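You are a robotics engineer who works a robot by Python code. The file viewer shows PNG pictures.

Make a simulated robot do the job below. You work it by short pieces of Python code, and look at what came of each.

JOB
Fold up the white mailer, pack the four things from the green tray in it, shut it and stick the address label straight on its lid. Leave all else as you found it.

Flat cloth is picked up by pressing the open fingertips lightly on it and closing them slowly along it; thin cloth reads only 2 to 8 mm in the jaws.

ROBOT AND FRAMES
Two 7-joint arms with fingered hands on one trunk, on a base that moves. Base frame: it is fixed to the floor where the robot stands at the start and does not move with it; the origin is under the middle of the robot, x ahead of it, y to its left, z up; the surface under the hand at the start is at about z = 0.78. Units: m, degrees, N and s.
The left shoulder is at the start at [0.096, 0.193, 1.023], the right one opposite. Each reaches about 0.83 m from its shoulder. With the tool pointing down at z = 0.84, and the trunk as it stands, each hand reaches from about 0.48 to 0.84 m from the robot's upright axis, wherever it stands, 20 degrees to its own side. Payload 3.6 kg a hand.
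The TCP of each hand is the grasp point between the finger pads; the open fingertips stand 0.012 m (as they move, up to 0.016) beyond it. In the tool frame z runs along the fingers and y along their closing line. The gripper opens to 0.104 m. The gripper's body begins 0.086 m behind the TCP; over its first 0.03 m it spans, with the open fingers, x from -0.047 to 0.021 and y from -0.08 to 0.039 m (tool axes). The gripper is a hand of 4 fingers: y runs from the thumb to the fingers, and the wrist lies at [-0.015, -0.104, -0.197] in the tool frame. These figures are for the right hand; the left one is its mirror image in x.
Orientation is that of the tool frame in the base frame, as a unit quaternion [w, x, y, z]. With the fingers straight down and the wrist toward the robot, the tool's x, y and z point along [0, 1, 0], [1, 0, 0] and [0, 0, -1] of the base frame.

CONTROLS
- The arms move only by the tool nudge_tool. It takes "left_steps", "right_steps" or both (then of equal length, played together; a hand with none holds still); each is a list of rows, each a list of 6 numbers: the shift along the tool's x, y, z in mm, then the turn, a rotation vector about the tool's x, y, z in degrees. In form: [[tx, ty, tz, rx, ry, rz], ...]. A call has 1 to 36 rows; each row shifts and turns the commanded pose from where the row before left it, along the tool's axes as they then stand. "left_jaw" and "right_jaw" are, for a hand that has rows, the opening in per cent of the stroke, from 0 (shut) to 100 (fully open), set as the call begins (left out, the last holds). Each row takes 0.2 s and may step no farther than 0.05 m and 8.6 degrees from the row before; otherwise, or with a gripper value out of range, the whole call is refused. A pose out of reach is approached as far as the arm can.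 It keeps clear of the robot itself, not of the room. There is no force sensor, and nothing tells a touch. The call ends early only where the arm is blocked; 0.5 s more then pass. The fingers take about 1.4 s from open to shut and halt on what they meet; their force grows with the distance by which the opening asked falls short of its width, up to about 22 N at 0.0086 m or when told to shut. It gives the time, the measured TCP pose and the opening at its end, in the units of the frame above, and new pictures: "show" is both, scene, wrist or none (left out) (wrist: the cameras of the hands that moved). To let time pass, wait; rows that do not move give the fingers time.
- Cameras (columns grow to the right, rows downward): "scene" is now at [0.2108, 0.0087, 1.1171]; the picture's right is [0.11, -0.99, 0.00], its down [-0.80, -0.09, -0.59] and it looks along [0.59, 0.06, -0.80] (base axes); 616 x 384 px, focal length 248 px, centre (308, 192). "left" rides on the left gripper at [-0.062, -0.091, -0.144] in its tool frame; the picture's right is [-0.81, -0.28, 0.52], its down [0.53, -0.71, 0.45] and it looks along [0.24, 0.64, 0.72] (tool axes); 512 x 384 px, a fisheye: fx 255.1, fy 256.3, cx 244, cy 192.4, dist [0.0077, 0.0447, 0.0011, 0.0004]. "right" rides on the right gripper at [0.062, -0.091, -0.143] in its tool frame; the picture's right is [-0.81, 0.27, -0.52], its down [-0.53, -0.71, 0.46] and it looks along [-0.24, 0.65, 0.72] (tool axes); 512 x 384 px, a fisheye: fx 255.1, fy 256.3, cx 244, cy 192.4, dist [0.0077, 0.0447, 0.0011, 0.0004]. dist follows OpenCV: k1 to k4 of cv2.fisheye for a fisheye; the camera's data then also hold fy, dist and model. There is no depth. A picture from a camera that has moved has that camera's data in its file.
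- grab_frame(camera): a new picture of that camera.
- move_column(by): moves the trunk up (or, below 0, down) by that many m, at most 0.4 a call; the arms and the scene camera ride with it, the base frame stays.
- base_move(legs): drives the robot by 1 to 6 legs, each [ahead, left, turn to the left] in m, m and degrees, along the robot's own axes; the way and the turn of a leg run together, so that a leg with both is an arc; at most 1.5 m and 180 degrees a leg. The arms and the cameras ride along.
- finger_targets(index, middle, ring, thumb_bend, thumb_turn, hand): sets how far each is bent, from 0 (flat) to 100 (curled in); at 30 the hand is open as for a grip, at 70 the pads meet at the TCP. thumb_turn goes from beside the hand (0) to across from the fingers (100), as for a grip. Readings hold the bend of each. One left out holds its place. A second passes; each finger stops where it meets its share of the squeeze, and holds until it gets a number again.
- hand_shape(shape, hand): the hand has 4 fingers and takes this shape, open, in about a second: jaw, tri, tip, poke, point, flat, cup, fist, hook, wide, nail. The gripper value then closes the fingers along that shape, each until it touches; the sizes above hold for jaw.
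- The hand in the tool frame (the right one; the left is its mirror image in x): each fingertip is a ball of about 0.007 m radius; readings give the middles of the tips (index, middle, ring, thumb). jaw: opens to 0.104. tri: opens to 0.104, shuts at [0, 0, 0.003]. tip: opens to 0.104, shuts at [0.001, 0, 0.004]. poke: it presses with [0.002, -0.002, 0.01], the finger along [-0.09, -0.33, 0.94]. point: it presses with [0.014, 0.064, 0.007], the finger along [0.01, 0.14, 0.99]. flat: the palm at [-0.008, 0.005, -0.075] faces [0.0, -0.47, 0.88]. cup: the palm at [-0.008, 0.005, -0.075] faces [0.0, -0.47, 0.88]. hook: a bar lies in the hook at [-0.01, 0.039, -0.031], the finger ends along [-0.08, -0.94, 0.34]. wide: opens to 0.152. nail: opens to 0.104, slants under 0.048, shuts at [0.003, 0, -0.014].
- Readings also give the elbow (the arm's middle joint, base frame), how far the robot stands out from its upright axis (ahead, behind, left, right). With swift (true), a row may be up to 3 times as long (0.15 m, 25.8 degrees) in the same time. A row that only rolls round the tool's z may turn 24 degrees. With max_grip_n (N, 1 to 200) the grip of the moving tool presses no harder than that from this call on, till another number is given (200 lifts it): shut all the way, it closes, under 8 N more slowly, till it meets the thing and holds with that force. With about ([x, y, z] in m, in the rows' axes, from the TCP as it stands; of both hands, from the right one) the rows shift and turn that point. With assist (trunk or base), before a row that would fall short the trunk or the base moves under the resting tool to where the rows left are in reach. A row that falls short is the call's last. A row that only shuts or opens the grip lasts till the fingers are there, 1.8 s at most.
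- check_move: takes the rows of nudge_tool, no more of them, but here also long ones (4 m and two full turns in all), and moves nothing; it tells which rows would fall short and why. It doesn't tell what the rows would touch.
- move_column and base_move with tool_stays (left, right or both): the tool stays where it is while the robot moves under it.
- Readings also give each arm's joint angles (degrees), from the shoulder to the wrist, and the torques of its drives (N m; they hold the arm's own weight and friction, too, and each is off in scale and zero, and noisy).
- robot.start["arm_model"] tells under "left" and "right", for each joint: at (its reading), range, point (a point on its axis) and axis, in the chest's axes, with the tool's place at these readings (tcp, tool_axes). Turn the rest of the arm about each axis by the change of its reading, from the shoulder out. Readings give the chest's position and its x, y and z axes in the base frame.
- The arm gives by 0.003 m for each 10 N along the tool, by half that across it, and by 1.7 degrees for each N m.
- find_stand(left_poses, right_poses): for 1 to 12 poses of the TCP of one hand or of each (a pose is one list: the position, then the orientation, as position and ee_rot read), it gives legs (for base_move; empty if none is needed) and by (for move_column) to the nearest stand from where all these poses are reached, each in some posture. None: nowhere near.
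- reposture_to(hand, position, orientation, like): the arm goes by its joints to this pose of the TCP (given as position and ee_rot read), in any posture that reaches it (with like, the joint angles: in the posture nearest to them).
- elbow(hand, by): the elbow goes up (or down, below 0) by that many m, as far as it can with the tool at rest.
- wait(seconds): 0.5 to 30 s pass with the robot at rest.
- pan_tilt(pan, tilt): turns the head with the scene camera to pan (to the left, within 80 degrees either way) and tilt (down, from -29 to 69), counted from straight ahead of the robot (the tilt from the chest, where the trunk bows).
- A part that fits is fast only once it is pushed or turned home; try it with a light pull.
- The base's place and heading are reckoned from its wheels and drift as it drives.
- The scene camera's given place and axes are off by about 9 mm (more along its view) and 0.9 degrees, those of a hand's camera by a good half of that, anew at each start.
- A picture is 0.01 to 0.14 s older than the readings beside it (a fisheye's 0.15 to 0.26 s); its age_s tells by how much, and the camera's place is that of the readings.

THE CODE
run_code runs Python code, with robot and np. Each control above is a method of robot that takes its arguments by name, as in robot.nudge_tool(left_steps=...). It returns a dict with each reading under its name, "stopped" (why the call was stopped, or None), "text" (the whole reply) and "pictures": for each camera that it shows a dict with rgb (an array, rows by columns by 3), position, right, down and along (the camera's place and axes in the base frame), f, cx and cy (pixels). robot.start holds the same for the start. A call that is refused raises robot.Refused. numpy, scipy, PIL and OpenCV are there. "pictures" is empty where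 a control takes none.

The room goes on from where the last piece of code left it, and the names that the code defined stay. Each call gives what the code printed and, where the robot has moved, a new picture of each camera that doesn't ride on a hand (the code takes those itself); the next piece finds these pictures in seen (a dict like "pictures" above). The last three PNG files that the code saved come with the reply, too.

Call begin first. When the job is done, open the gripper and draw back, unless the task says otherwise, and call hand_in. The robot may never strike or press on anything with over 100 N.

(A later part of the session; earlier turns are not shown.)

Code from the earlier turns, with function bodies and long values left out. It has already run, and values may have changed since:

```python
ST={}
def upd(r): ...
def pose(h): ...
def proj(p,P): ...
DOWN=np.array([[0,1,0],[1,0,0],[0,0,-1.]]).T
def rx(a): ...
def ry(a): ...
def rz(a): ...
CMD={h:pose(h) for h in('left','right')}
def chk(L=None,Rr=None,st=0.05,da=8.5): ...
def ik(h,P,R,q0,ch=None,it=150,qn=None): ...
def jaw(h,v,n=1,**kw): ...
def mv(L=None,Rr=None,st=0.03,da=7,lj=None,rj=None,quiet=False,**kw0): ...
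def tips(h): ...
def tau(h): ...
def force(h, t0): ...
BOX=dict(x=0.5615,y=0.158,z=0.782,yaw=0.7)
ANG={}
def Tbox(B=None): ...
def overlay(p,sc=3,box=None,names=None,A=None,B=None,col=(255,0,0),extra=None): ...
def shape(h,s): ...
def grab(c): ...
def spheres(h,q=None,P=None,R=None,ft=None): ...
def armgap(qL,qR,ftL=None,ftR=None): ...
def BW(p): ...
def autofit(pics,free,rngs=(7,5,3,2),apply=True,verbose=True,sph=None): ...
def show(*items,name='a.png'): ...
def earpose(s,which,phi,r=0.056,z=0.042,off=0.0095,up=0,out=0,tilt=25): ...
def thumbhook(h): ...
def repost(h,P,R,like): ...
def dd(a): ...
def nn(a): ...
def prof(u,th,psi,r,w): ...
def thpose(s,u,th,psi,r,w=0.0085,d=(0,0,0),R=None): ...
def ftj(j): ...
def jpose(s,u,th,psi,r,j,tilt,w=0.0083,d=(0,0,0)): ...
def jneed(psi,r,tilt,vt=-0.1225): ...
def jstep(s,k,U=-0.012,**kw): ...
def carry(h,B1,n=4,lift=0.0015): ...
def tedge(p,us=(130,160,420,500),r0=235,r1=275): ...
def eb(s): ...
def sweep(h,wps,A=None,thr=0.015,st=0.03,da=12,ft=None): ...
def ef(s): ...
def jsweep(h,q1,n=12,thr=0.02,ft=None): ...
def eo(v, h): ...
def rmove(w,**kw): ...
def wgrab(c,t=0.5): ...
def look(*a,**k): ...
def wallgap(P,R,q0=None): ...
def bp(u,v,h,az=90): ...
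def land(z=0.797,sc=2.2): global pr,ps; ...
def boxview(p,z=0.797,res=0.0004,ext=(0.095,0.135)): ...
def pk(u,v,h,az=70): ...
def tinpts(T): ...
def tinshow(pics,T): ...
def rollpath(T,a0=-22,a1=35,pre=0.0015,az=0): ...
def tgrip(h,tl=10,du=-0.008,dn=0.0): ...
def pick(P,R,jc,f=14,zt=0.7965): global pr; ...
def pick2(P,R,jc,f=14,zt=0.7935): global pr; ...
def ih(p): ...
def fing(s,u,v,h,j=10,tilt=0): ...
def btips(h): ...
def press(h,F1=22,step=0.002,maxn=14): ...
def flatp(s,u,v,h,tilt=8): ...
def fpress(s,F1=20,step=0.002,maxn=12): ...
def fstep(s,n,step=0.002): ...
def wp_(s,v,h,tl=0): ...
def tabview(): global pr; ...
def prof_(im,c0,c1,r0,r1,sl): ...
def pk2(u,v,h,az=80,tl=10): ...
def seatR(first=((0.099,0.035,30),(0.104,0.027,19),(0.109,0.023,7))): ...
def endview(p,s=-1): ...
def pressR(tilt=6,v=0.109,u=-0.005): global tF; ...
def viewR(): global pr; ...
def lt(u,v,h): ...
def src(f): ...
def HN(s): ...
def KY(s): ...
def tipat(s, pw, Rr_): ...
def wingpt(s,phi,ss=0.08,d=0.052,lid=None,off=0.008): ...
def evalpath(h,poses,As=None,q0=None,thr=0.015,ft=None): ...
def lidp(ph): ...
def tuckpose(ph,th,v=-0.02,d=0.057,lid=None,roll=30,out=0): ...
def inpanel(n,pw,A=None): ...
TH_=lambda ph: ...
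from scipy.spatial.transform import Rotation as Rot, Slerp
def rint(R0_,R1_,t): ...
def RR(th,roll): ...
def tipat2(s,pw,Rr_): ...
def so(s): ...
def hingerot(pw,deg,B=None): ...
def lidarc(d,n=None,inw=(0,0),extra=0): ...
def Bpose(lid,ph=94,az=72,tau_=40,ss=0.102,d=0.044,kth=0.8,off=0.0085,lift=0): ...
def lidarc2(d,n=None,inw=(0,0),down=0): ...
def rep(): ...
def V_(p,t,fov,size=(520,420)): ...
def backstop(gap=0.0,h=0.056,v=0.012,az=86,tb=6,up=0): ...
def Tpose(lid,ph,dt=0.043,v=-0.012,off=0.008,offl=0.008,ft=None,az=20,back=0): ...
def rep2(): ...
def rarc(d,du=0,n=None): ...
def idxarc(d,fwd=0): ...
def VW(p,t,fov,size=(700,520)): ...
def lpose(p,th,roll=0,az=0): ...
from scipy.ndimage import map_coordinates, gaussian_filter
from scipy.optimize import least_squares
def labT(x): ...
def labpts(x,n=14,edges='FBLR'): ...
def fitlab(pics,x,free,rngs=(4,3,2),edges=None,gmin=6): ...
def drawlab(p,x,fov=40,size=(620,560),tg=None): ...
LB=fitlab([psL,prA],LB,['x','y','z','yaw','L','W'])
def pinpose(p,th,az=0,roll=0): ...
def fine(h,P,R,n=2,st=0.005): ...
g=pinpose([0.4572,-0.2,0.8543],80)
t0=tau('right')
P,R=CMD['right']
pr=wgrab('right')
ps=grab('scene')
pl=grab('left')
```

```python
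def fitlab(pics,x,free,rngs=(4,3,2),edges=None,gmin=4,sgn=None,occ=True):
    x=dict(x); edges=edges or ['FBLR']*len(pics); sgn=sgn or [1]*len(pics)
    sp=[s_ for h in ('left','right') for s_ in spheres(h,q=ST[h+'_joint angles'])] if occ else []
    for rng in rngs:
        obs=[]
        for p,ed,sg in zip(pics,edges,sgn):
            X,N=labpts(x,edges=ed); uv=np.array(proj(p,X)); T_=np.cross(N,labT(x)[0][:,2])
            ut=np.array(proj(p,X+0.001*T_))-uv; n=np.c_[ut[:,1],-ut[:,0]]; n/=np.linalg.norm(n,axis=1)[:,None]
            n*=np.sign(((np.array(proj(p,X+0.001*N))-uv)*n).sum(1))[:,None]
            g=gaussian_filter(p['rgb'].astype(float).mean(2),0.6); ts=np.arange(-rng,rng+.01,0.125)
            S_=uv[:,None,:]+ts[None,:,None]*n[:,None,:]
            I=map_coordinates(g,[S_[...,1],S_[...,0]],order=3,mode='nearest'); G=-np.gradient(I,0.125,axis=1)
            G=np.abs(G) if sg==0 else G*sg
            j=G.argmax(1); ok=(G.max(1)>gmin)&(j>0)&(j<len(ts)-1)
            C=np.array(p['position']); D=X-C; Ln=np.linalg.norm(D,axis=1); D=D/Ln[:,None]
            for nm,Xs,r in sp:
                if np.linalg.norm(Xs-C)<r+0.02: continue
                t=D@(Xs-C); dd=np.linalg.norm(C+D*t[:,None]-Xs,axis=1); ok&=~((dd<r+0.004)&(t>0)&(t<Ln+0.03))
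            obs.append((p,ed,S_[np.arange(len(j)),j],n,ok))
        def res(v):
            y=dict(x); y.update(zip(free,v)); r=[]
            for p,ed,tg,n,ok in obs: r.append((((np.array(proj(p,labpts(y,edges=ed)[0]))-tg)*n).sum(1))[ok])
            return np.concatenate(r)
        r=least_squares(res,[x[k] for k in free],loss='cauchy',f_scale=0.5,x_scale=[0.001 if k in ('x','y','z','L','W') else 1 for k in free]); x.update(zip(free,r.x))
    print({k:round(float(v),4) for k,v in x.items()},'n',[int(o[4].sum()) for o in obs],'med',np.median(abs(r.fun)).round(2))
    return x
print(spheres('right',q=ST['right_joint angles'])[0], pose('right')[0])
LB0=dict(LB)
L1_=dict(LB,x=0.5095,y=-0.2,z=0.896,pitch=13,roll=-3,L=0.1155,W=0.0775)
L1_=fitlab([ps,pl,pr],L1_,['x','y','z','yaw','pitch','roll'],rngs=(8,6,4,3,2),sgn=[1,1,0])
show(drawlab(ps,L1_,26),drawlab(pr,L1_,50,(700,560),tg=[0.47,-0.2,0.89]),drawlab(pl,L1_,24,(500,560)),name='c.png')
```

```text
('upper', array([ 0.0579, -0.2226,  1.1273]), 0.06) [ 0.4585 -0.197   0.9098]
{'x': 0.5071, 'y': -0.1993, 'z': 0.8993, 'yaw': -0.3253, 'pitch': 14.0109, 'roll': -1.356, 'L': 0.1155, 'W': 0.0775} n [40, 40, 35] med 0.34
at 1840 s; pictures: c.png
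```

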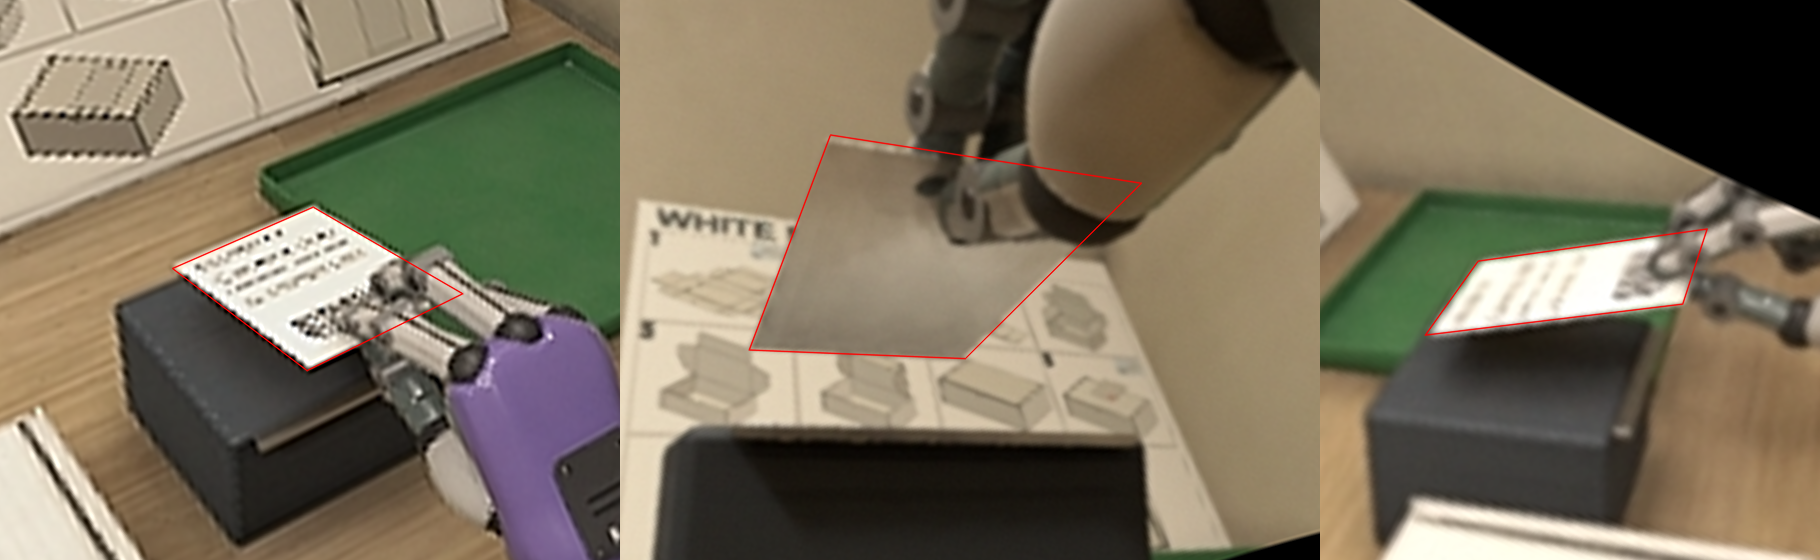

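```python
def T4(R,p): T=np.eye(4); T[:3,:3]=R; T[:3,3]=p; return T
Ph,Rh_=pose('right'); GL=np.linalg.inv(T4(Rh_,Ph))@T4(*labT(L1_))   # label in the hand
def lab_now():
    Ph,Rh_=pose('right'); T=T4(Rh_,Ph)@GL; e=Rot.from_matrix(T[:3,:3]).as_euler('ZYX',degrees=True)
    return dict(L1_,x=T[0,3],y=T[1,3],z=T[2,3],yaw=e[0],pitch=e[1],roll=e[2])
HL=0.0764
def labpose(p,up,u=0.0,v=-0.020,yaw=0):
    Rl=Tbox()[:3,:3]@rz(yaw)@ry(p); far=BW([u+0.0573,v,HL+up]); c=far-Rl[:,0]*0.0573
    T=T4(Rl,c)@np.linalg.inv(GL); return (T[:3,3],T[:3,:3])
ANG.update(front=86.5,lid=89.3)
for p in (14,17,20): print(p,np.round(labpose(p,0)[0],4)); evalpath('right',[labpose(p,0)],thr=0.02,q0=[55,40,-85,115,-85,-85,110])
hv=labpose(17,0.015)
P,R=CMD['right']
wr=[(P+[-0.01,0.03,0.008],R),(hv[0]+[0.005,-0.1,0.012],hv[1]),(hv[0]+[0,0,0.008],hv[1]),hv]
o,ob=sweep('right',wr); print(chk(Rr=wr)['text'][:100])
```

```text
14 [0.4196 0.0198 0.8823]
0 [ 52  26 -88 100 -92 -90 107] 0.0 {('thumb', 'front'): 2, ('thumb', 'lid'): -3, ('thumb', 'tuck'): -2} {}
17 [0.4211 0.0198 0.8877]
0 [ 53  27 -87 104 -88 -88 104] 0.0 {('thumb', 'front'): 7, ('thumb', 'lid'): 4, ('thumb', 'tuck'): 4} {}
20 [0.4228 0.0198 0.8931]
0 [ 53  28 -86 108 -85 -87 101] 0.0 {('thumb', 'front'): 13, ('thumb', 'lid'): 11, ('thumb', 'tuck'): 11} {}
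sweep {} {} (169, 'index', 'index') [ 58.  28. -92. 107. -85. -92. 102.]
every row is in reach
right fingertips at the last pose, as now bent (base frame): [[0.428, 0.029, 0.904], [0.426, 0.011, 0.905], [0.356, -0.004, 0.909], [0.423, 0.02, 0.895]]
every row is in reach
right fingertips at the last pose, as now bent (base frame): [[0.428, 0.029, 0
at 1840 s; pictures: scene
```

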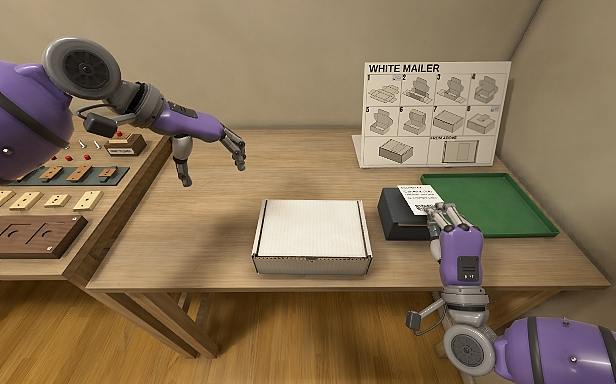

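```python
hv=labpose(19,0.015)
wr=[(P+[-0.01,0.03,0.008],R),(hv[0]+[0.005,-0.1,0.012],hv[1]),(hv[0]+[0,0,0.008],hv[1]),hv]
rmove(wr,st=0.012,da=3); fine('right',*hv)
shape('left','poke')
Rp=rz(60)@ry(-16)@DOWN
wl=[tipat2(1,BW([0.045,0.07,0.15]),Rp),tipat2(1,BW([0.05,0.03,0.125]),Rp)]
o,ob=sweep('left',wl); evalpath('left',wl+[tipat2(1,BW([0.05,-0.02,0.086]),Rp)])
if not o and 'every' in chk(L=wl)['text']: mv(L=wl,st=0.02)
upd(robot.wait(seconds=0.5)); pr=grab('right'); ps=grab('scene'); pl=grab('left')
L2_=lab_now(); print(L2_)
show(drawlab(ps,L2_,34),drawlab(pr,L2_,60,(640,560),tg=[0.45,0.02,0.88]),drawlab(pl,L2_,60,(640,560)),name='c.png')
```

```text
right P [0.4256 0.0214 0.9028] err mm [ 3.4  1.6 -3.5] rot [ 0.2 -0.2  0. ] w 0.0 q [57.9, 28.0, -91.2, 108.0, -82.6, -91.2, 101.0]
right extent y -0.321
fine err [-0.7 -0.9  0.6]
sweep {} {} (75, 'thumb', 'index') [ 85.  40. -64.  99.  77. -45. -13.]
0 [ 86  47 -61 102  84 -47 -17] 0.0 {} {}
1 [ 86  41 -64  99  77 -45 -13] 0.0 {} {}
2 [ 84  33 -68  94  68 -41  -8] 0.0001 {('index', 'lid'): 3} {}
every row is in reach
left fingertips at the last pose, as now bent (base frame): [[0.516, 0.067, 0.906], [0.515, 0.091, 0.95], [0.526, 0.103, 0.954], [0.5, 0.076, 0.946]]
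left P [0.5136 0.0746 0.9097] err mm [-1.1  3.   1.3] rot [-0.  -0.2  0. ] w 0.0 q [84.9, 40.8, -63.3, 99.0, 76.9, -44.8, -13.1]
{'x': np.float64(0.46896101284745767), 'y': np.float64(0.016469097883209695), 'z': np.float64(0.892331291820639), 'yaw': np.float64(-0.5304117541077852), 'pitch': np.float64(18.91561142338304), 'roll': np.float64(0.18866664462949634), 'L': 0.1155, 'W': 0.0775}
at 1852 s; pictures: scene, c.png
```

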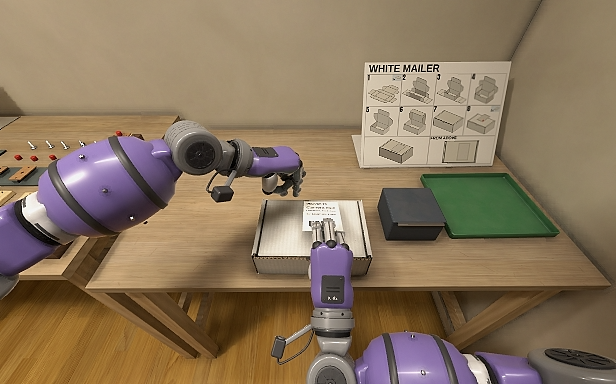

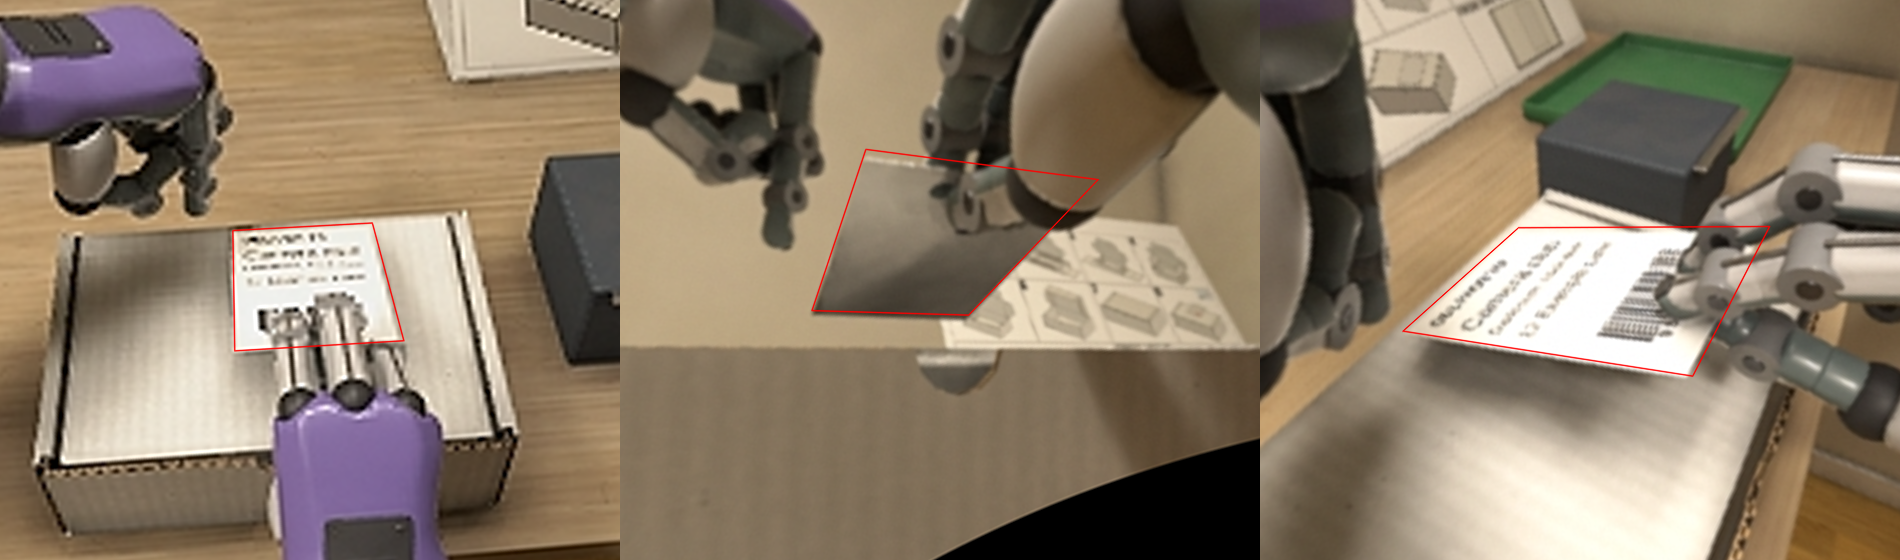

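```python
L3_=fitlab([ps,pl,pr],L2_,['x','y','z','yaw','pitch','roll'],rngs=(3,2,2),sgn=[1,1,0],gmin=2.5)
B0_=dict(BOX)
autofit([ps,pl],['x','y','yaw'],rngs=(3,2))
def labrel(x):
    T=np.linalg.inv(Tbox())@T4(*labT(x)); e=Rot.from_matrix(T[:3,:3]).as_euler('ZYX',degrees=True)
    print('centre',np.round(T[:3,3],4),'far edge',np.round(T[:3,3]+T[:3,0]*0.0573,4),'yaw,pitch,roll',np.round(e,2))
labrel(L2_); labrel(L3_)
show(drawlab(pl,L3_,60,(640,560)),overlay(pl,sc=1.5,names=['lid','topL','topR']),name='c.png')
```

```text
{'x': 0.4699, 'y': 0.0166, 'z': 0.8903, 'yaw': -0.3064, 'pitch': 19.0651, 'roll': 0.5336, 'L': 0.1155, 'W': 0.0775} n [41, 34, 35] med 0.14
{'x': 0.47, 'y': 0.0362, 'yaw': -0.3} n 164 med 0.74 inl 0.66 {}
centre [-0.001  -0.0197  0.1108] far edge [ 0.0533 -0.02    0.0923] yaw,pitch,roll [-0.25 18.92  0.19]
centre [-0.     -0.0196  0.1088] far edge [ 0.0541 -0.0197  0.0901] yaw,pitch,roll [-0.03 19.07  0.53]
at 1852 s; pictures: c.png
```

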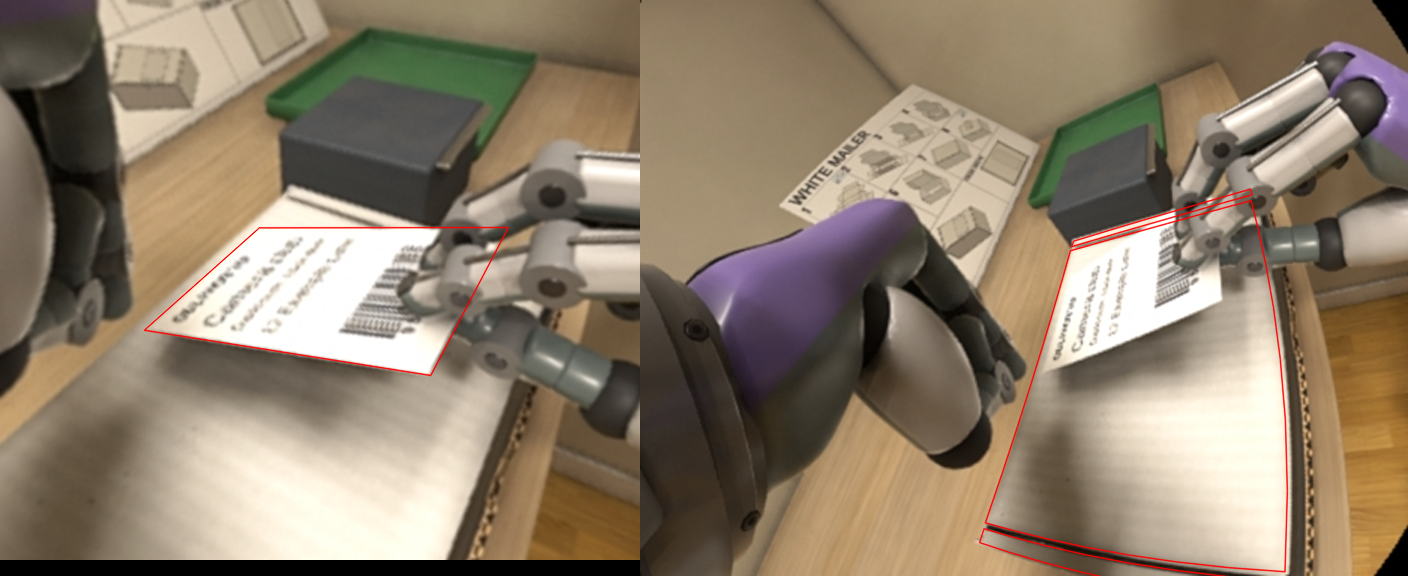

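```python
Ph,Rh_=pose('right'); GL=np.linalg.inv(T4(Rh_,Ph))@T4(*labT(L3_))
g=labpose(19,0.006); 
mv(Rr=[(CMD['right'][0]+g[0]-Ph,g[1])],st=0.003,quiet=True); fine('right',*g,st=0.002)
labrel(lab_now())
P,R=CMD['right']; e=labpose(19,-0.0005)[0]-pose('right')[0]
mv(Rr=[(P+[0,0,e[2]],R)],st=0.002,quiet=True)
labrel(lab_now())
upd(robot.wait(seconds=0.5)); pr=grab('right'); ps=grab('scene'); pl=grab('left')
L2_=lab_now()
show(VW(ps,labT(L2_)[1],34,(620,560)),VW(pr,[0.43,0.02,0.87],50,(640,560)),VW(pl,labT(L2_)[1],60,(640,560)),name='c.png')
```

```text
fine err [-0.5 -1.4 -0.4]
centre [ 0.0026 -0.0215  0.1008] far edge [ 0.0569 -0.0215  0.0822] yaw,pitch,roll [-0.08 18.89 -0.  ]
centre [ 0.0025 -0.021   0.0953] far edge [ 0.0566 -0.0211  0.0766] yaw,pitch,roll [-0.03 19.07 -0.05]
at 1856 s; pictures: scene, c.png
```

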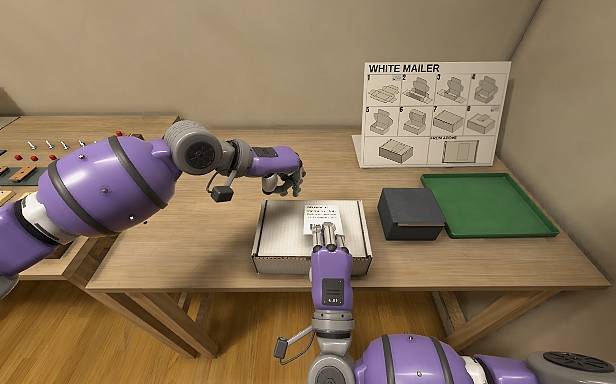

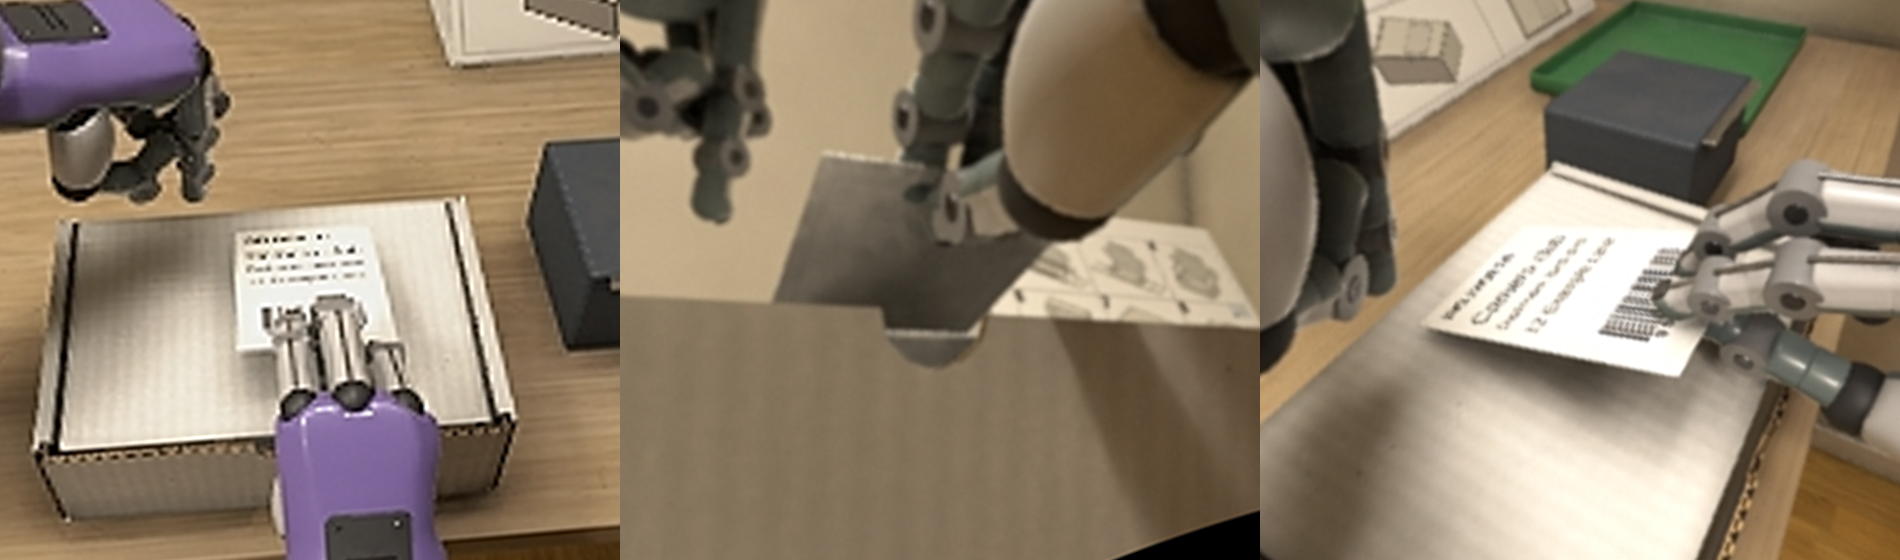

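```python
P,R=CMD['right']
mv(Rr=[(P+[0,0.0005,-0.002],R)],st=0.002,quiet=True)
w=[tipat2(1,BW([0.050,-0.0205,0.105]),Rp),tipat2(1,BW([0.050,-0.0205,0.094]),Rp)]
sweep('left',w)
mv(L=w,st=0.012,quiet=True); fine('left',*w[-1],st=0.002)
print(btips('left')[0])
tl0=tau('left')
for i in range(7):
    P,R=CMD['left']; mv(L=[(P+[0,0,-0.0018],R)],st=0.002,quiet=True)
    F=force('left',tl0)[:3]; print(np.round(F,1),btips('left')[0],np.round((pose('left')[0]-CMD['left'][0])*1000,1))
    if F[2]>2.5: break
upd(robot.wait(seconds=0.5)); pr=grab('right'); ps=grab('scene'); pl=grab('left')
show(VW(ps,labT(L2_)[1],34,(620,560)),VW(pl,labT(L2_)[1],70,(740,560)),name='c.png')
```

```text
sweep {'index-lid': 11} {} (61, 'thumb', 'index') [ 84.  32. -67.  93.  69. -42.  -9.]
fine err [-0.3 -0.6 -0.4]
[ 0.0497 -0.0211  0.0936]
[-0.4  0.6  0.1] [ 0.0487 -0.0217  0.0922] [ 0.4  0.5 -0.5]
[-1.1  2.7  1.8] [ 0.0477 -0.021   0.091 ] [-0.6  1.2  0.1]
[-1.4  2.6  1.5] [ 0.0488 -0.0217  0.0893] [0.5 0.5 0.2]
[ 0.3  0.5 -0.3] [ 0.0482 -0.0203  0.0882] [-0.1  1.9  0.9]
[0.7 0.5 2.1] [ 0.0481 -0.0213  0.087 ] [-0.2  0.9  1.5]
[0.3 0.4 2.1] [ 0.0486 -0.0228  0.0842] [-0.1  0.8  0.8]
[0.3 0.5 5. ] [ 0.0487 -0.0231  0.0841] [-0.   0.6  2.5]
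at 1863 s; pictures: scene, c.png
```

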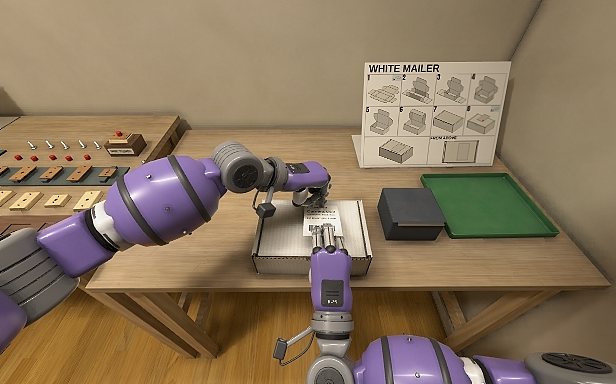

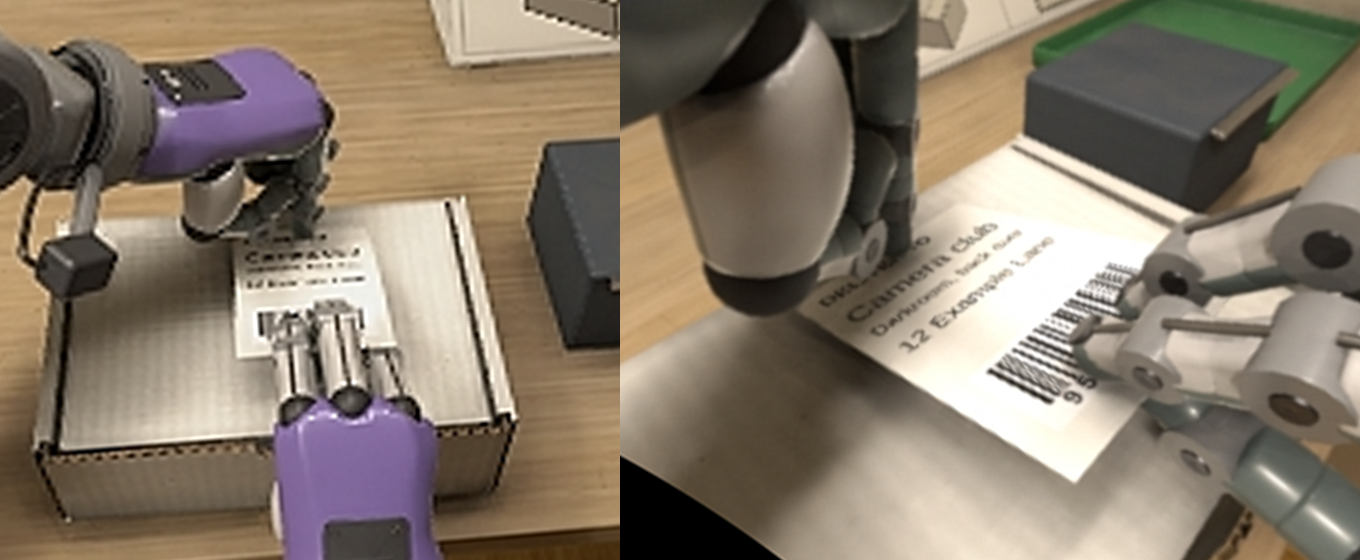

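```python
print(ST['right_bend'])
upd(robot.finger_targets(index=52,middle=52,hand='right'))
print(ST['right_bend'],btips('right'))
upd(robot.wait(seconds=0.5)); pl1=grab('left')
P,R=CMD['right']
mv(Rr=[(P+[-0.008,0,0.0],R),(P+[-0.025,0,0.002],R),(P+[-0.05,0,0.01],R)],st=0.003,quiet=True)
upd(robot.wait(seconds=0.5)); pr=grab('right'); ps=grab('scene'); pl=grab('left')
print(np.round(force('left',tl0)[:3],1),btips('left')[0])
show(VW(pl1,labT(L2_)[1],70,(600,500)),VW(ps,labT(L2_)[1],34,(600,500)),VW(pl,labT(L2_)[1],70,(600,500)),name='c.png')
```

```text
[70.0, 70.0, 100.0, 71.0, 100.0]
[61.0, 61.0, 100.0, 72.0, 100.0] [[-0.0366 -0.0078  0.1222]
 [-0.0393 -0.0258  0.125 ]
 [-0.1119 -0.0426  0.1192]
 [-0.0458 -0.0178  0.1027]]
[-0.   0.8  0.5] [ 0.046  -0.017   0.0815]
at 1869 s; pictures: scene, c.png
```

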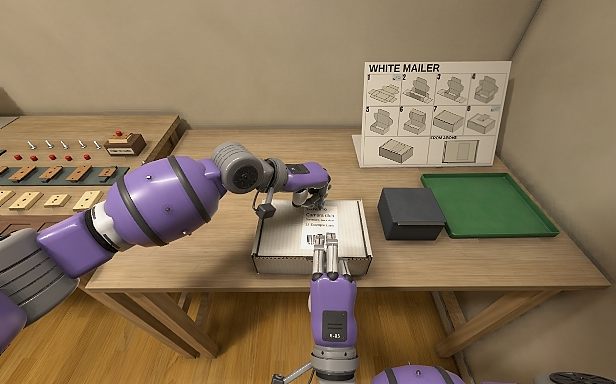

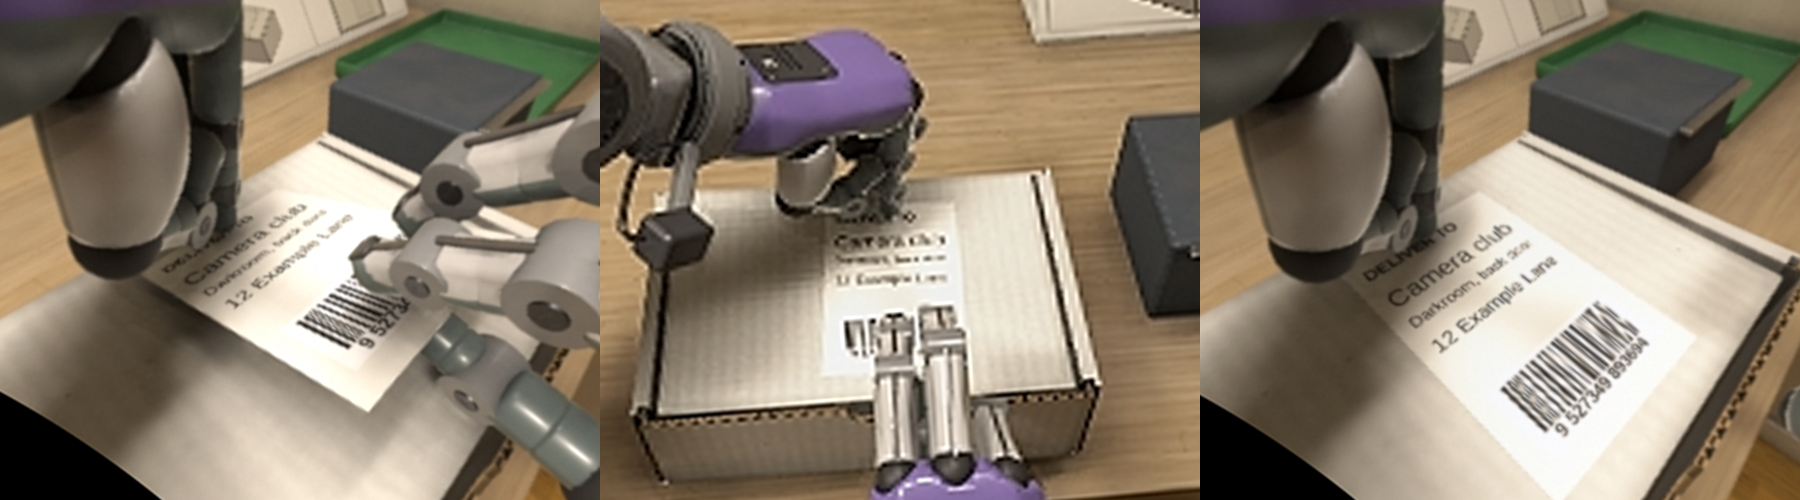

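```python
P,R=CMD['left']
mv(L=[(P+[0,0,0.01],R)],st=0.003,quiet=True)
mv(L=[(P+[0.04,0.03,0.06],R)],st=0.015,quiet=True)
P,R=CMD['right']
wr=[(P+[0,-0.02,0.02],R),(P+[0.01,-0.13,0.03],R)]
sweep('right',wr); rmove(wr,st=0.02)
upd(robot.wait(seconds=0.5)); ps=grab('scene'); pl=grab('left')
autofit([ps,pl],['x','y','yaw'],rngs=(3,2))
show(boxview(ps,0.858),boxview(pl,0.858),name='c.png')
```

```text
sweep {} {} (137, 'cam', 'index') [ 56.  55. -94. 127. -86. -92. 109.]
right P [ 0.384  -0.1114  0.9305] err mm [ 1.6 -0.  -3.1] rot [0.  0.1 0. ] w 0.0204 q [55.9, 54.9, -93.3, 126.0, -86.2, -91.9, 109.7]
right extent y -0.445
{'x': 0.472, 'y': 0.0393, 'yaw': -1.0} n 129 med 0.55 inl 0.69 {}
at 1875 s; pictures: scene, c.png
```

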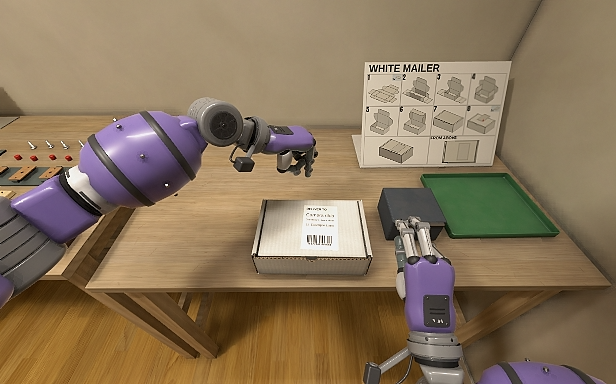

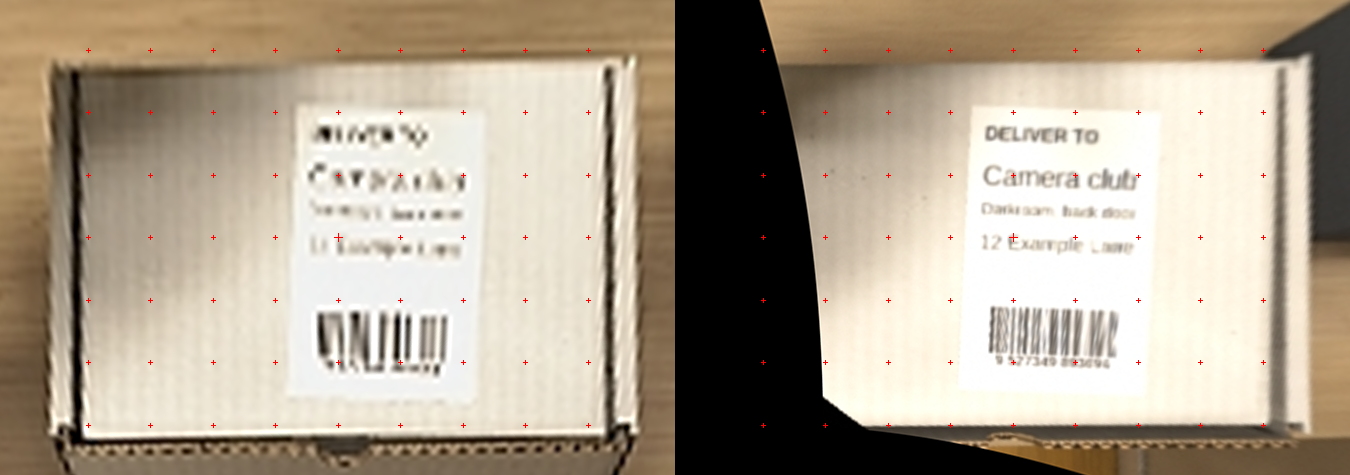

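```python
def rect_(p,z=0.858,res=0.0002,eu=0.09,ev=0.13):
    u=np.arange(eu,-eu,-res); v=np.arange(ev,-ev,-res); V_,U_=np.meshgrid(v,u)
    X=np.c_[U_.ravel(),V_.ravel(),np.full(U_.size,z-BOX['z']),np.ones(U_.size)]@Tbox().T
    uv=np.array(proj(p,X[:,:3])); im=p['rgb'].astype(float)
    return np.dstack([map_coordinates(im[...,c],[uv[:,1],uv[:,0]],order=3,mode='constant',cval=np.nan).reshape(U_.shape) for c in range(3)]),u,v
def edgefit(g,u,v,kind,pos,span,sign,w=0.006,valley=False):
    pts=[]
    for t in np.linspace(span[0],span[1],16):
        if kind=='v':
            i=np.abs(u-t)<0.002; j=np.abs(v-pos)<w; prof=np.nanmean(g[i][:,j],0); ax_=v[j]
        else:
            j=np.abs(v-t)<0.002; i=np.abs(u-pos)<w; prof=np.nanmean(g[i][:,j],1); ax_=u[i]
        if np.isnan(prof).any(): continue
        prof=gaussian_filter(prof,3); s_=-prof if valley else sign*np.gradient(prof); k=s_.argmax()
        if 2<k<len(s_)-3: pts.append((t,ax_[k]))
    if len(pts)<6: return None
    pts=np.array(pts); r=least_squares(lambda c:(c[0]+c[1]*pts[:,0]-pts[:,1])*1000,[pos,0],loss='cauchy',f_scale=0.3,x_scale=[0.001,0.01])
    a=np.degrees(np.arctan(r.x[1]))*(1 if kind=='v' else -1)
    return (round(r.x[0]*1000,1),round(a,2),len(pts),round(float(np.median(abs(r.fun))),2))
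import warnings; warnings.filterwarnings('ignore')
def measure(p):
    im,u,v=rect_(p); g=im.mean(2); b=im[...,2]
    print(' label L',edgefit(b,u,v,'v',0.019,(-0.055,0.045),1),'R',edgefit(b,u,v,'v',-0.056,(-0.055,0.045),-1),'far',edgefit(b,u,v,'u',0.052,(-0.05,0.012),1),'near',edgefit(b,u,v,'u',-0.063,(-0.05,0.012),-1))
    print(' lid gapL',edgefit(g,u,v,'v',0.105,(-0.06,0.06),1,valley=True),'gapR',edgefit(g,u,v,'v',-0.107,(-0.06,0.06),1,valley=True),'back',edgefit(g,u,v,'u',0.070,(-0.09,0.05),1,w=0.008),'front',edgefit(g,u,v,'u',-0.077,(-0.09,0.09),-1))
for p in (ps,pl): measure(p)
```

```text
label L (np.float64(18.2), np.float64(-1.98), 16, 0.35) R (np.float64(-57.6), np.float64(-2.47), 16, 0.22) far (np.float64(51.2), np.float64(0.04), 16, 0.51) near (np.float64(-63.8), np.float64(-2.86), 16, 0.45)
 lid gapL (np.float64(104.7), np.float64(0.39), 16, 0.11) gapR (np.float64(-108.6), np.float64(0.01), 16, 0.18) back (np.float64(69.3), np.float64(1.18), 16, 0.14) front (np.float64(-79.5), np.float64(0.26), 16, 0.22)
 label L (np.float64(19.1), np.float64(-2.75), 16, 0.07) R (np.float64(-56.5), np.float64(-3.13), 16, 0.06) far (np.float64(52.3), np.float64(-1.91), 16, 0.08) near (np.float64(-61.5), np.float64(-2.07), 16, 0.05)
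 lid gapL None gapR (np.float64(-106.6), np.float64(-0.64), 16, 0.05) back (np.float64(69.8), np.float64(0.38), 16, 0.08) front (np.float64(-74.9), np.float64(0.15), 10, 0.06)
at 1875 s; pictures: none, as the robot has not moved
```

```python
P,R=CMD['left']
mv(L=[(P+[-0.02,0.0,0.0],Tbox()[:3,:3]@rz(-28)@DOWN)],st=0.015,quiet=True)
shape('left','tip'); jaw('left',92)
ft=np.array(ST['left_fingertips']); print(ft)
def twopose(h,twist=0,c=(-0.005,-0.019)):
    R=Tbox()[:3,:3]@rz(-28-2.4+twist)@DOWN
    d=R@(ft[0]-ft[3]); a=np.degrees(np.arctan2(d[2]-0.001,np.hypot(d[0],d[1])))
    R=R@rx(a) if abs((R@rx(a)@(ft[0]-ft[3]))[2]-0.001)<abs(d[2]-0.001) else R@rx(-a)
    return (BW([c[0],c[1],h])-R@(ft[0]+ft[3])/2,R)
g=twopose(0.091); print([np.round((np.linalg.inv(Tbox())@np.r_[g[0]+g[1]@f,1])[:3],4) for f in ft])
wl=[twopose(0.12),g]
o,ob=sweep('left',wl); evalpath('left',wl); print(chk(L=wl)['text'][:60])
```

```text
[[-0.0003  0.0551  0.0028]
 [ 0.0096 -0.0038 -0.0468]
 [ 0.0253 -0.0065 -0.0555]
 [-0.0004 -0.0558  0.0027]]
[array([ 0.0428, -0.047 ,  0.0915]), array([-0.0034, -0.0084,  0.1405]), array([0.0022, 0.0065, 0.1492]), array([-0.0528,  0.009 ,  0.0905])]
sweep {'index-lid': 9, 'thumb-lid': 7} {} (99, 'cam', 'index') [ 89.  28. -74. 108.  40. -72.  46.]
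0 [ 91  28 -72 110  43 -75  46] 0.0 {} {}
1 [ 89  28 -74 108  40 -72  46] 0.0 {('index', 'lid'): 9, ('thumb', 'lid'): 7} {}
every row is in reach
left fingertips at the last pose, as now bent (base frame): [[0.514, -0.007, 0.873], [0.468, 0.032, 0.922], [0.474, 0.047, 0.93], [0.419, 0.051, 0.872]]
every row is in reach
left fingertips at the last pose, as n
at 1878 s; pictures: scene
```

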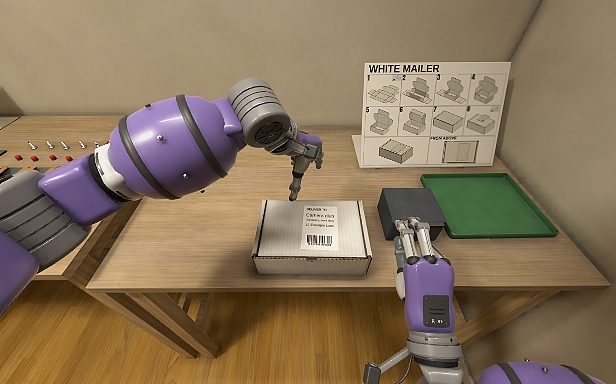

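```python
mv(L=wl,st=0.012,quiet=True); fine('left',*g,st=0.002)
print(btips('left')[[0,3]])
P,R=CMD['left']; mv(L=[(P+[0,0,-0.004],R)],st=0.002,quiet=True)
tl0=tau('left')
for i in range(6):
    P,R=CMD['left']; mv(L=[(P+[0,0,-0.0015],R)],st=0.002,quiet=True)
    F=force('left',tl0); print(np.round(F[:3],1),np.round(F[3:],2),btips('left')[[0,3]].tolist(),np.round((pose('left')[0]-CMD['left'][0])*1000,1))
    if F[2]>2.5 and btips('left')[3,2]<0.084: break
pl=wgrab('left'); ps=grab('scene')
show(VW(ps,BW([0,-0.02,0.076]),34,(620,560)),overlay(pl,sc=1.45,names=[]),name='c.png')
```

```text
fine err [-0.4  0.1 -0.6]
[[ 0.0424 -0.0471  0.0908]
 [-0.0531  0.0092  0.0901]]
[-1.5  1.   1.3] [] [[0.043411268467933806, -0.047818296585357606, 0.0835029982091583], [-0.05228538673823413, 0.008218682617507654, 0.08258804237991857]] [ 0.4  1.4 -1. ]
[-0.8  0.9  1.6] [] [[0.04249596227775848, -0.04864406544397155, 0.08430254502298051], [-0.05294933001566704, 0.00781999991103819, 0.08338848670549959]] [-0.4  0.8  1.3]
[-1.7  1.   2.7] [] [[0.04320485089470266, -0.04913138149005157, 0.08220254502298052], [-0.052240441398722914, 0.007332683864958167, 0.0812884867054996]] [0.3 0.3 0.7]
at 1884 s; pictures: scene, c.png
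```

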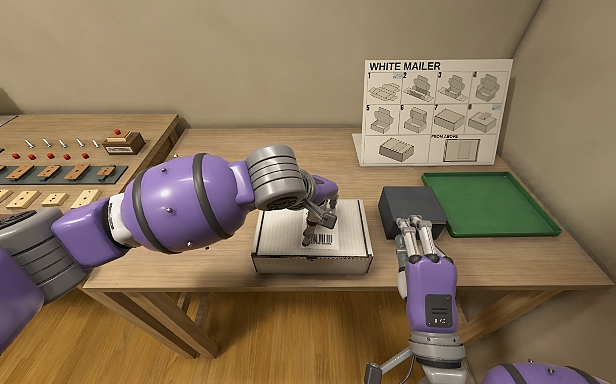

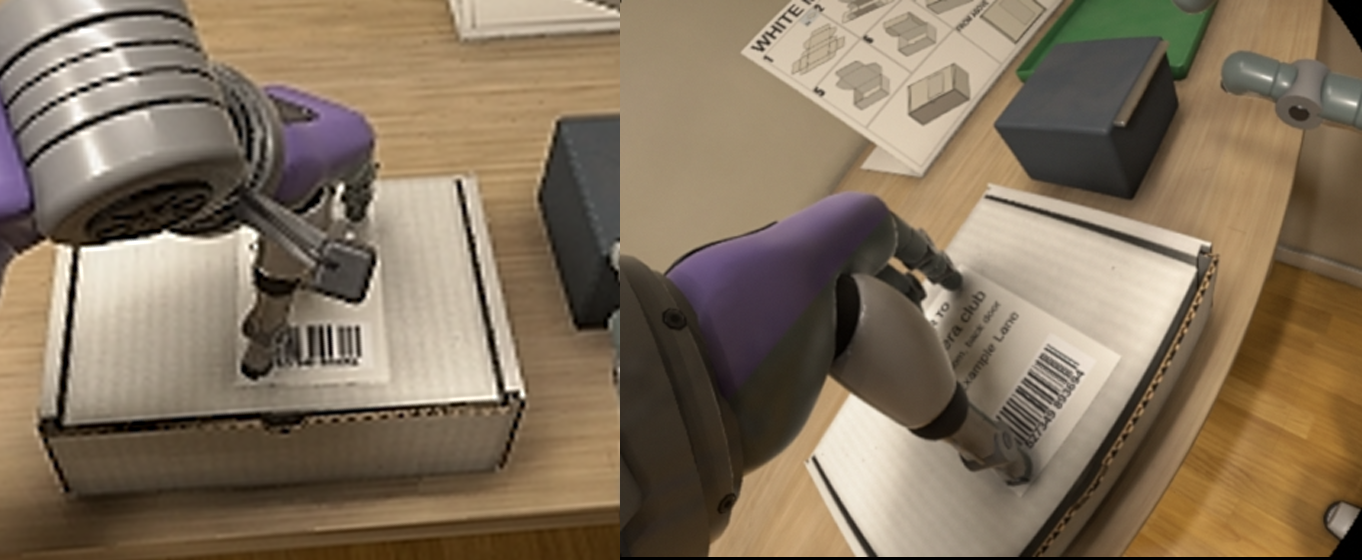

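```python
print('before'); measure(pl); measure(ps)
P,R=CMD['left']
mv(L=[(P,rz(a)@R) for a in (0.75,1.5,2.25,3.0)],da=1,quiet=True)
pl=wgrab('left'); ps=grab('scene')
print('after'); measure(pl); measure(ps)
print(np.round(force('left',tl0)[:3],1),btips('left')[[0,3]])
```

```text
before
 label L (np.float64(18.8), np.float64(-0.18), 15, 1.92) R (np.float64(-59.0), np.float64(-2.32), 16, 0.05) far (np.float64(51.6), np.float64(-0.59), 16, 1.37) near (np.float64(-62.4), np.float64(-2.13), 16, 0.06)
 lid gapL (np.float64(101.2), np.float64(1.64), 10, 0.09) gapR (np.float64(-109.5), np.float64(-0.27), 16, 0.06) back (np.float64(65.8), np.float64(2.88), 14, 1.87) front (np.float64(-77.3), np.float64(0.31), 11, 0.06)
 label L (np.float64(17.9), np.float64(-2.19), 16, 0.35) R (np.float64(-57.0), np.float64(-1.5), 16, 0.15) far (np.float64(51.7), np.float64(0.87), 16, 2.22) near (np.float64(-63.3), np.float64(-2.57), 16, 0.42)
 lid gapL (np.float64(104.8), np.float64(0.58), 12, 0.08) gapR (np.float64(-108.6), np.float64(0.02), 16, 0.04) back (np.float64(69.3), np.float64(0.46), 16, 2.0) front (np.float64(-79.3), np.float64(0.23), 16, 0.3)
after
 label L (np.float64(18.4), np.float64(-0.65), 16, 2.62) R (np.float64(-57.6), np.float64(-2.12), 16, 0.05) far (np.float64(53.7), np.float64(-3.77), 16, 2.82) near (np.float64(-62.4), np.float64(-2.06), 16, 0.05)
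 lid gapL (np.float64(103.5), np.float64(1.75), 11, 0.15) gapR (np.float64(-108.4), np.float64(-0.15), 16, 0.06) back (np.float64(70.2), np.float64(0.46), 16, 3.66) front (np.float64(-77.3), np.float64(0.31), 11, 0.06)
 label L (np.float64(18.0), np.float64(-2.21), 16, 0.49) R (np.float64(-57.1), np.float64(-2.34), 15, 0.5) far (np.float64(55.0), np.float64(-5.29), 15, 3.14) near (np.float64(-63.7), np.float64(-1.89), 16, 0.33)
 lid gapL (np.float64(104.7), np.float64(0.48), 12, 0.07) gapR (np.float64(-108.6), np.float64(0.01), 16, 0.05) back (np.float64(66.2), np.float64(2.69), 15, 2.12) front (np.float64(-79.4), np.float64(0.28), 16, 0.23)
[ 1.1 -0.9  4.7] [[ 0.0368 -0.0427  0.0822]
 [-0.0546  0.0036  0.0818]]
at 1886 s; pictures: scene
```

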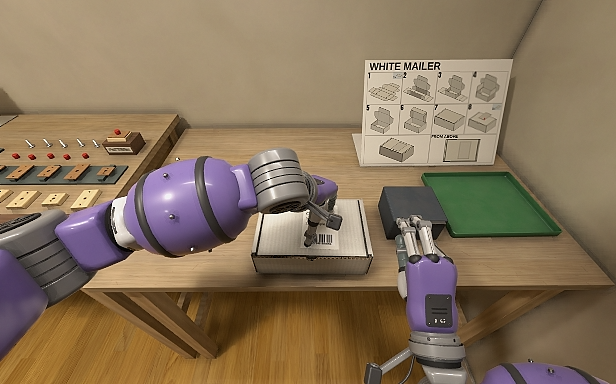

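```python
P,R=CMD['left']
mv(L=[(P+[0,0,0.008],R)],st=0.003,quiet=True); mv(L=[(P+[0,0,0.04],R)],st=0.015,quiet=True)
shape('left','poke')
Rp=rz(45)@ry(-17)@DOWN
mv(L=[tipat2(1,BW([0.04,0.008,0.11]),Rp)],st=0.015,quiet=True)
def labpt(a,b): 
    q=rz(-2.4)@np.array([a,b,0]); return [-0.005+q[0],-0.019+q[1]]
def dab(pt,F1=6.5):
    mv(L=[tipat2(1,BW(pt+[0.097]),Rp),tipat2(1,BW(pt+[0.087]),Rp)],st=0.012,quiet=True)
    t=tau('left'); P,R=CMD['left']; F=np.zeros(3)
    for dz in (0.006,0.008,0.0095,0.011,0.0125):
        mv(L=[(P+[0,0,-dz],R)],st=0.003,quiet=True); F=force('left',t)
        if F[2]>F1: break
    print(np.round(pt,3),'dz',dz,'F',np.round(F,1),'tip',np.round(btips('left')[0],4))
    mv(L=[(P,R),(P+[0,0,0.01],R)],st=0.006,quiet=True)
for a,bs in ((0.047,(0.028,0,-0.028)),(0.016,(-0.028,0,0.028))):
    for b in bs: dab(labpt(a,b))
```

```text
[0.043 0.007] dz 0.008 F [0.5 2.2 6.9] tip [0.0414 0.0071 0.0833]
[ 0.042 -0.021] dz 0.011 F [ 3.4 -0.8  7.8] tip [ 0.0435 -0.0212  0.0821]
[ 0.041 -0.049] dz 0.0095 F [1.2 0.3 7.2] tip [ 0.041  -0.0475  0.0813]
[ 0.01  -0.048] dz 0.0095 F [0.3 0.5 6.7] tip [ 0.0112 -0.0461  0.0815]
[ 0.011 -0.02 ] dz 0.011 F [ 0.7 -0.8  7.9] tip [ 0.0135 -0.0185  0.0812]
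[0.012 0.008] dz 0.0095 F [ 0.8 -2.1  7.4] tip [0.0114 0.0111 0.0815]
at 1915 s; pictures: scene
```

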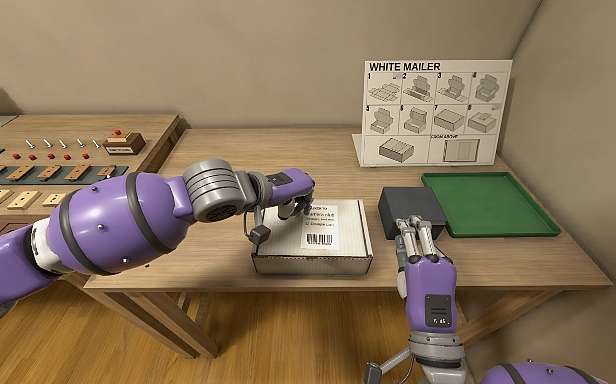

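```python
print(armgap(ik('left',*tipat2(1,BW(labpt(-0.047,-0.028)+[0.085]),Rp),np.array(ST['left_joint angles'],float))[0],ST['right_joint angles']))
for a,bs in ((-0.016,(0.028,0,-0.028)),(-0.047,(-0.028,0,0.028))):
    for b in bs: dab(labpt(a,b))
mv(L=[tipat2(1,BW([0.0,0.04,0.13]),Rp),tipat2(1,BW([0.07,0.06,0.16]),Rp)],st=0.02,quiet=True)
upd(robot.wait(seconds=1)); ps=grab('scene'); pl=grab('left'); pr=grab('right')
measure(ps); measure(pl)
show(boxview(pl,0.857),V_(ps,[0,0,0.06],36,(700,475)),V_(pr,[-0.06,0,0.05],60,(600,475)),name='c.png')
```

```text
(80, 'palm', 'index')
[-0.02  0.01] dz 0.011 F [-0.1 -0.8  6.7] tip [-0.0197  0.0103  0.0799]
[-0.021 -0.018] dz 0.011 F [ 1.3 -0.   6.5] tip [-0.0209 -0.0177  0.0811]
[-0.022 -0.046] dz 0.0125 F [0.3 0.7 9.3] tip [-0.0218 -0.0459  0.0801]
[-0.053 -0.045] dz 0.0125 F [0.5 0.4 6.3] tip [-0.0544 -0.0452  0.0793]
[-0.052 -0.017] dz 0.0125 F [ 2.8 -1.5  8.2] tip [-0.0508 -0.0165  0.0809]
[-0.051  0.011] dz 0.0125 F [ 0.7 -0.2  8.2] tip [-0.0494  0.0118  0.0799]
 label L (np.float64(18.2), np.float64(-2.03), 16, 0.28) R (np.float64(-57.6), np.float64(-2.09), 16, 0.25) far (np.float64(52.3), np.float64(-2.0), 16, 0.35) near (np.float64(-63.8), np.float64(-2.74), 16, 0.49)
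 lid gapL (np.float64(104.7), np.float64(0.45), 16, 0.07) gapR (np.float64(-108.6), np.float64(0.04), 16, 0.05) back (np.float64(68.5), np.float64(1.32), 16, 0.16) front (np.float64(-79.4), np.float64(0.24), 16, 0.27)
 label L (np.float64(18.8), np.float64(-2.74), 16, 0.18) R (np.float64(-58.2), np.float64(-3.37), 16, 0.17) far (np.float64(53.6), np.float64(-1.1), 16, 0.07) near (np.float64(-67.9), np.float64(-0.17), 16, 0.19)
 lid gapL (np.float64(104.7), np.float64(0.15), 10, 0.14) gapR (np.float64(-108.0), np.float64(-0.7), 16, 0.06) back (np.float64(70.7), np.float64(0.63), 16, 0.06) front (np.float64(-75.4), np.float64(0.24), 16, 0.05)
at 1946 s; pictures: scene, c.png
```

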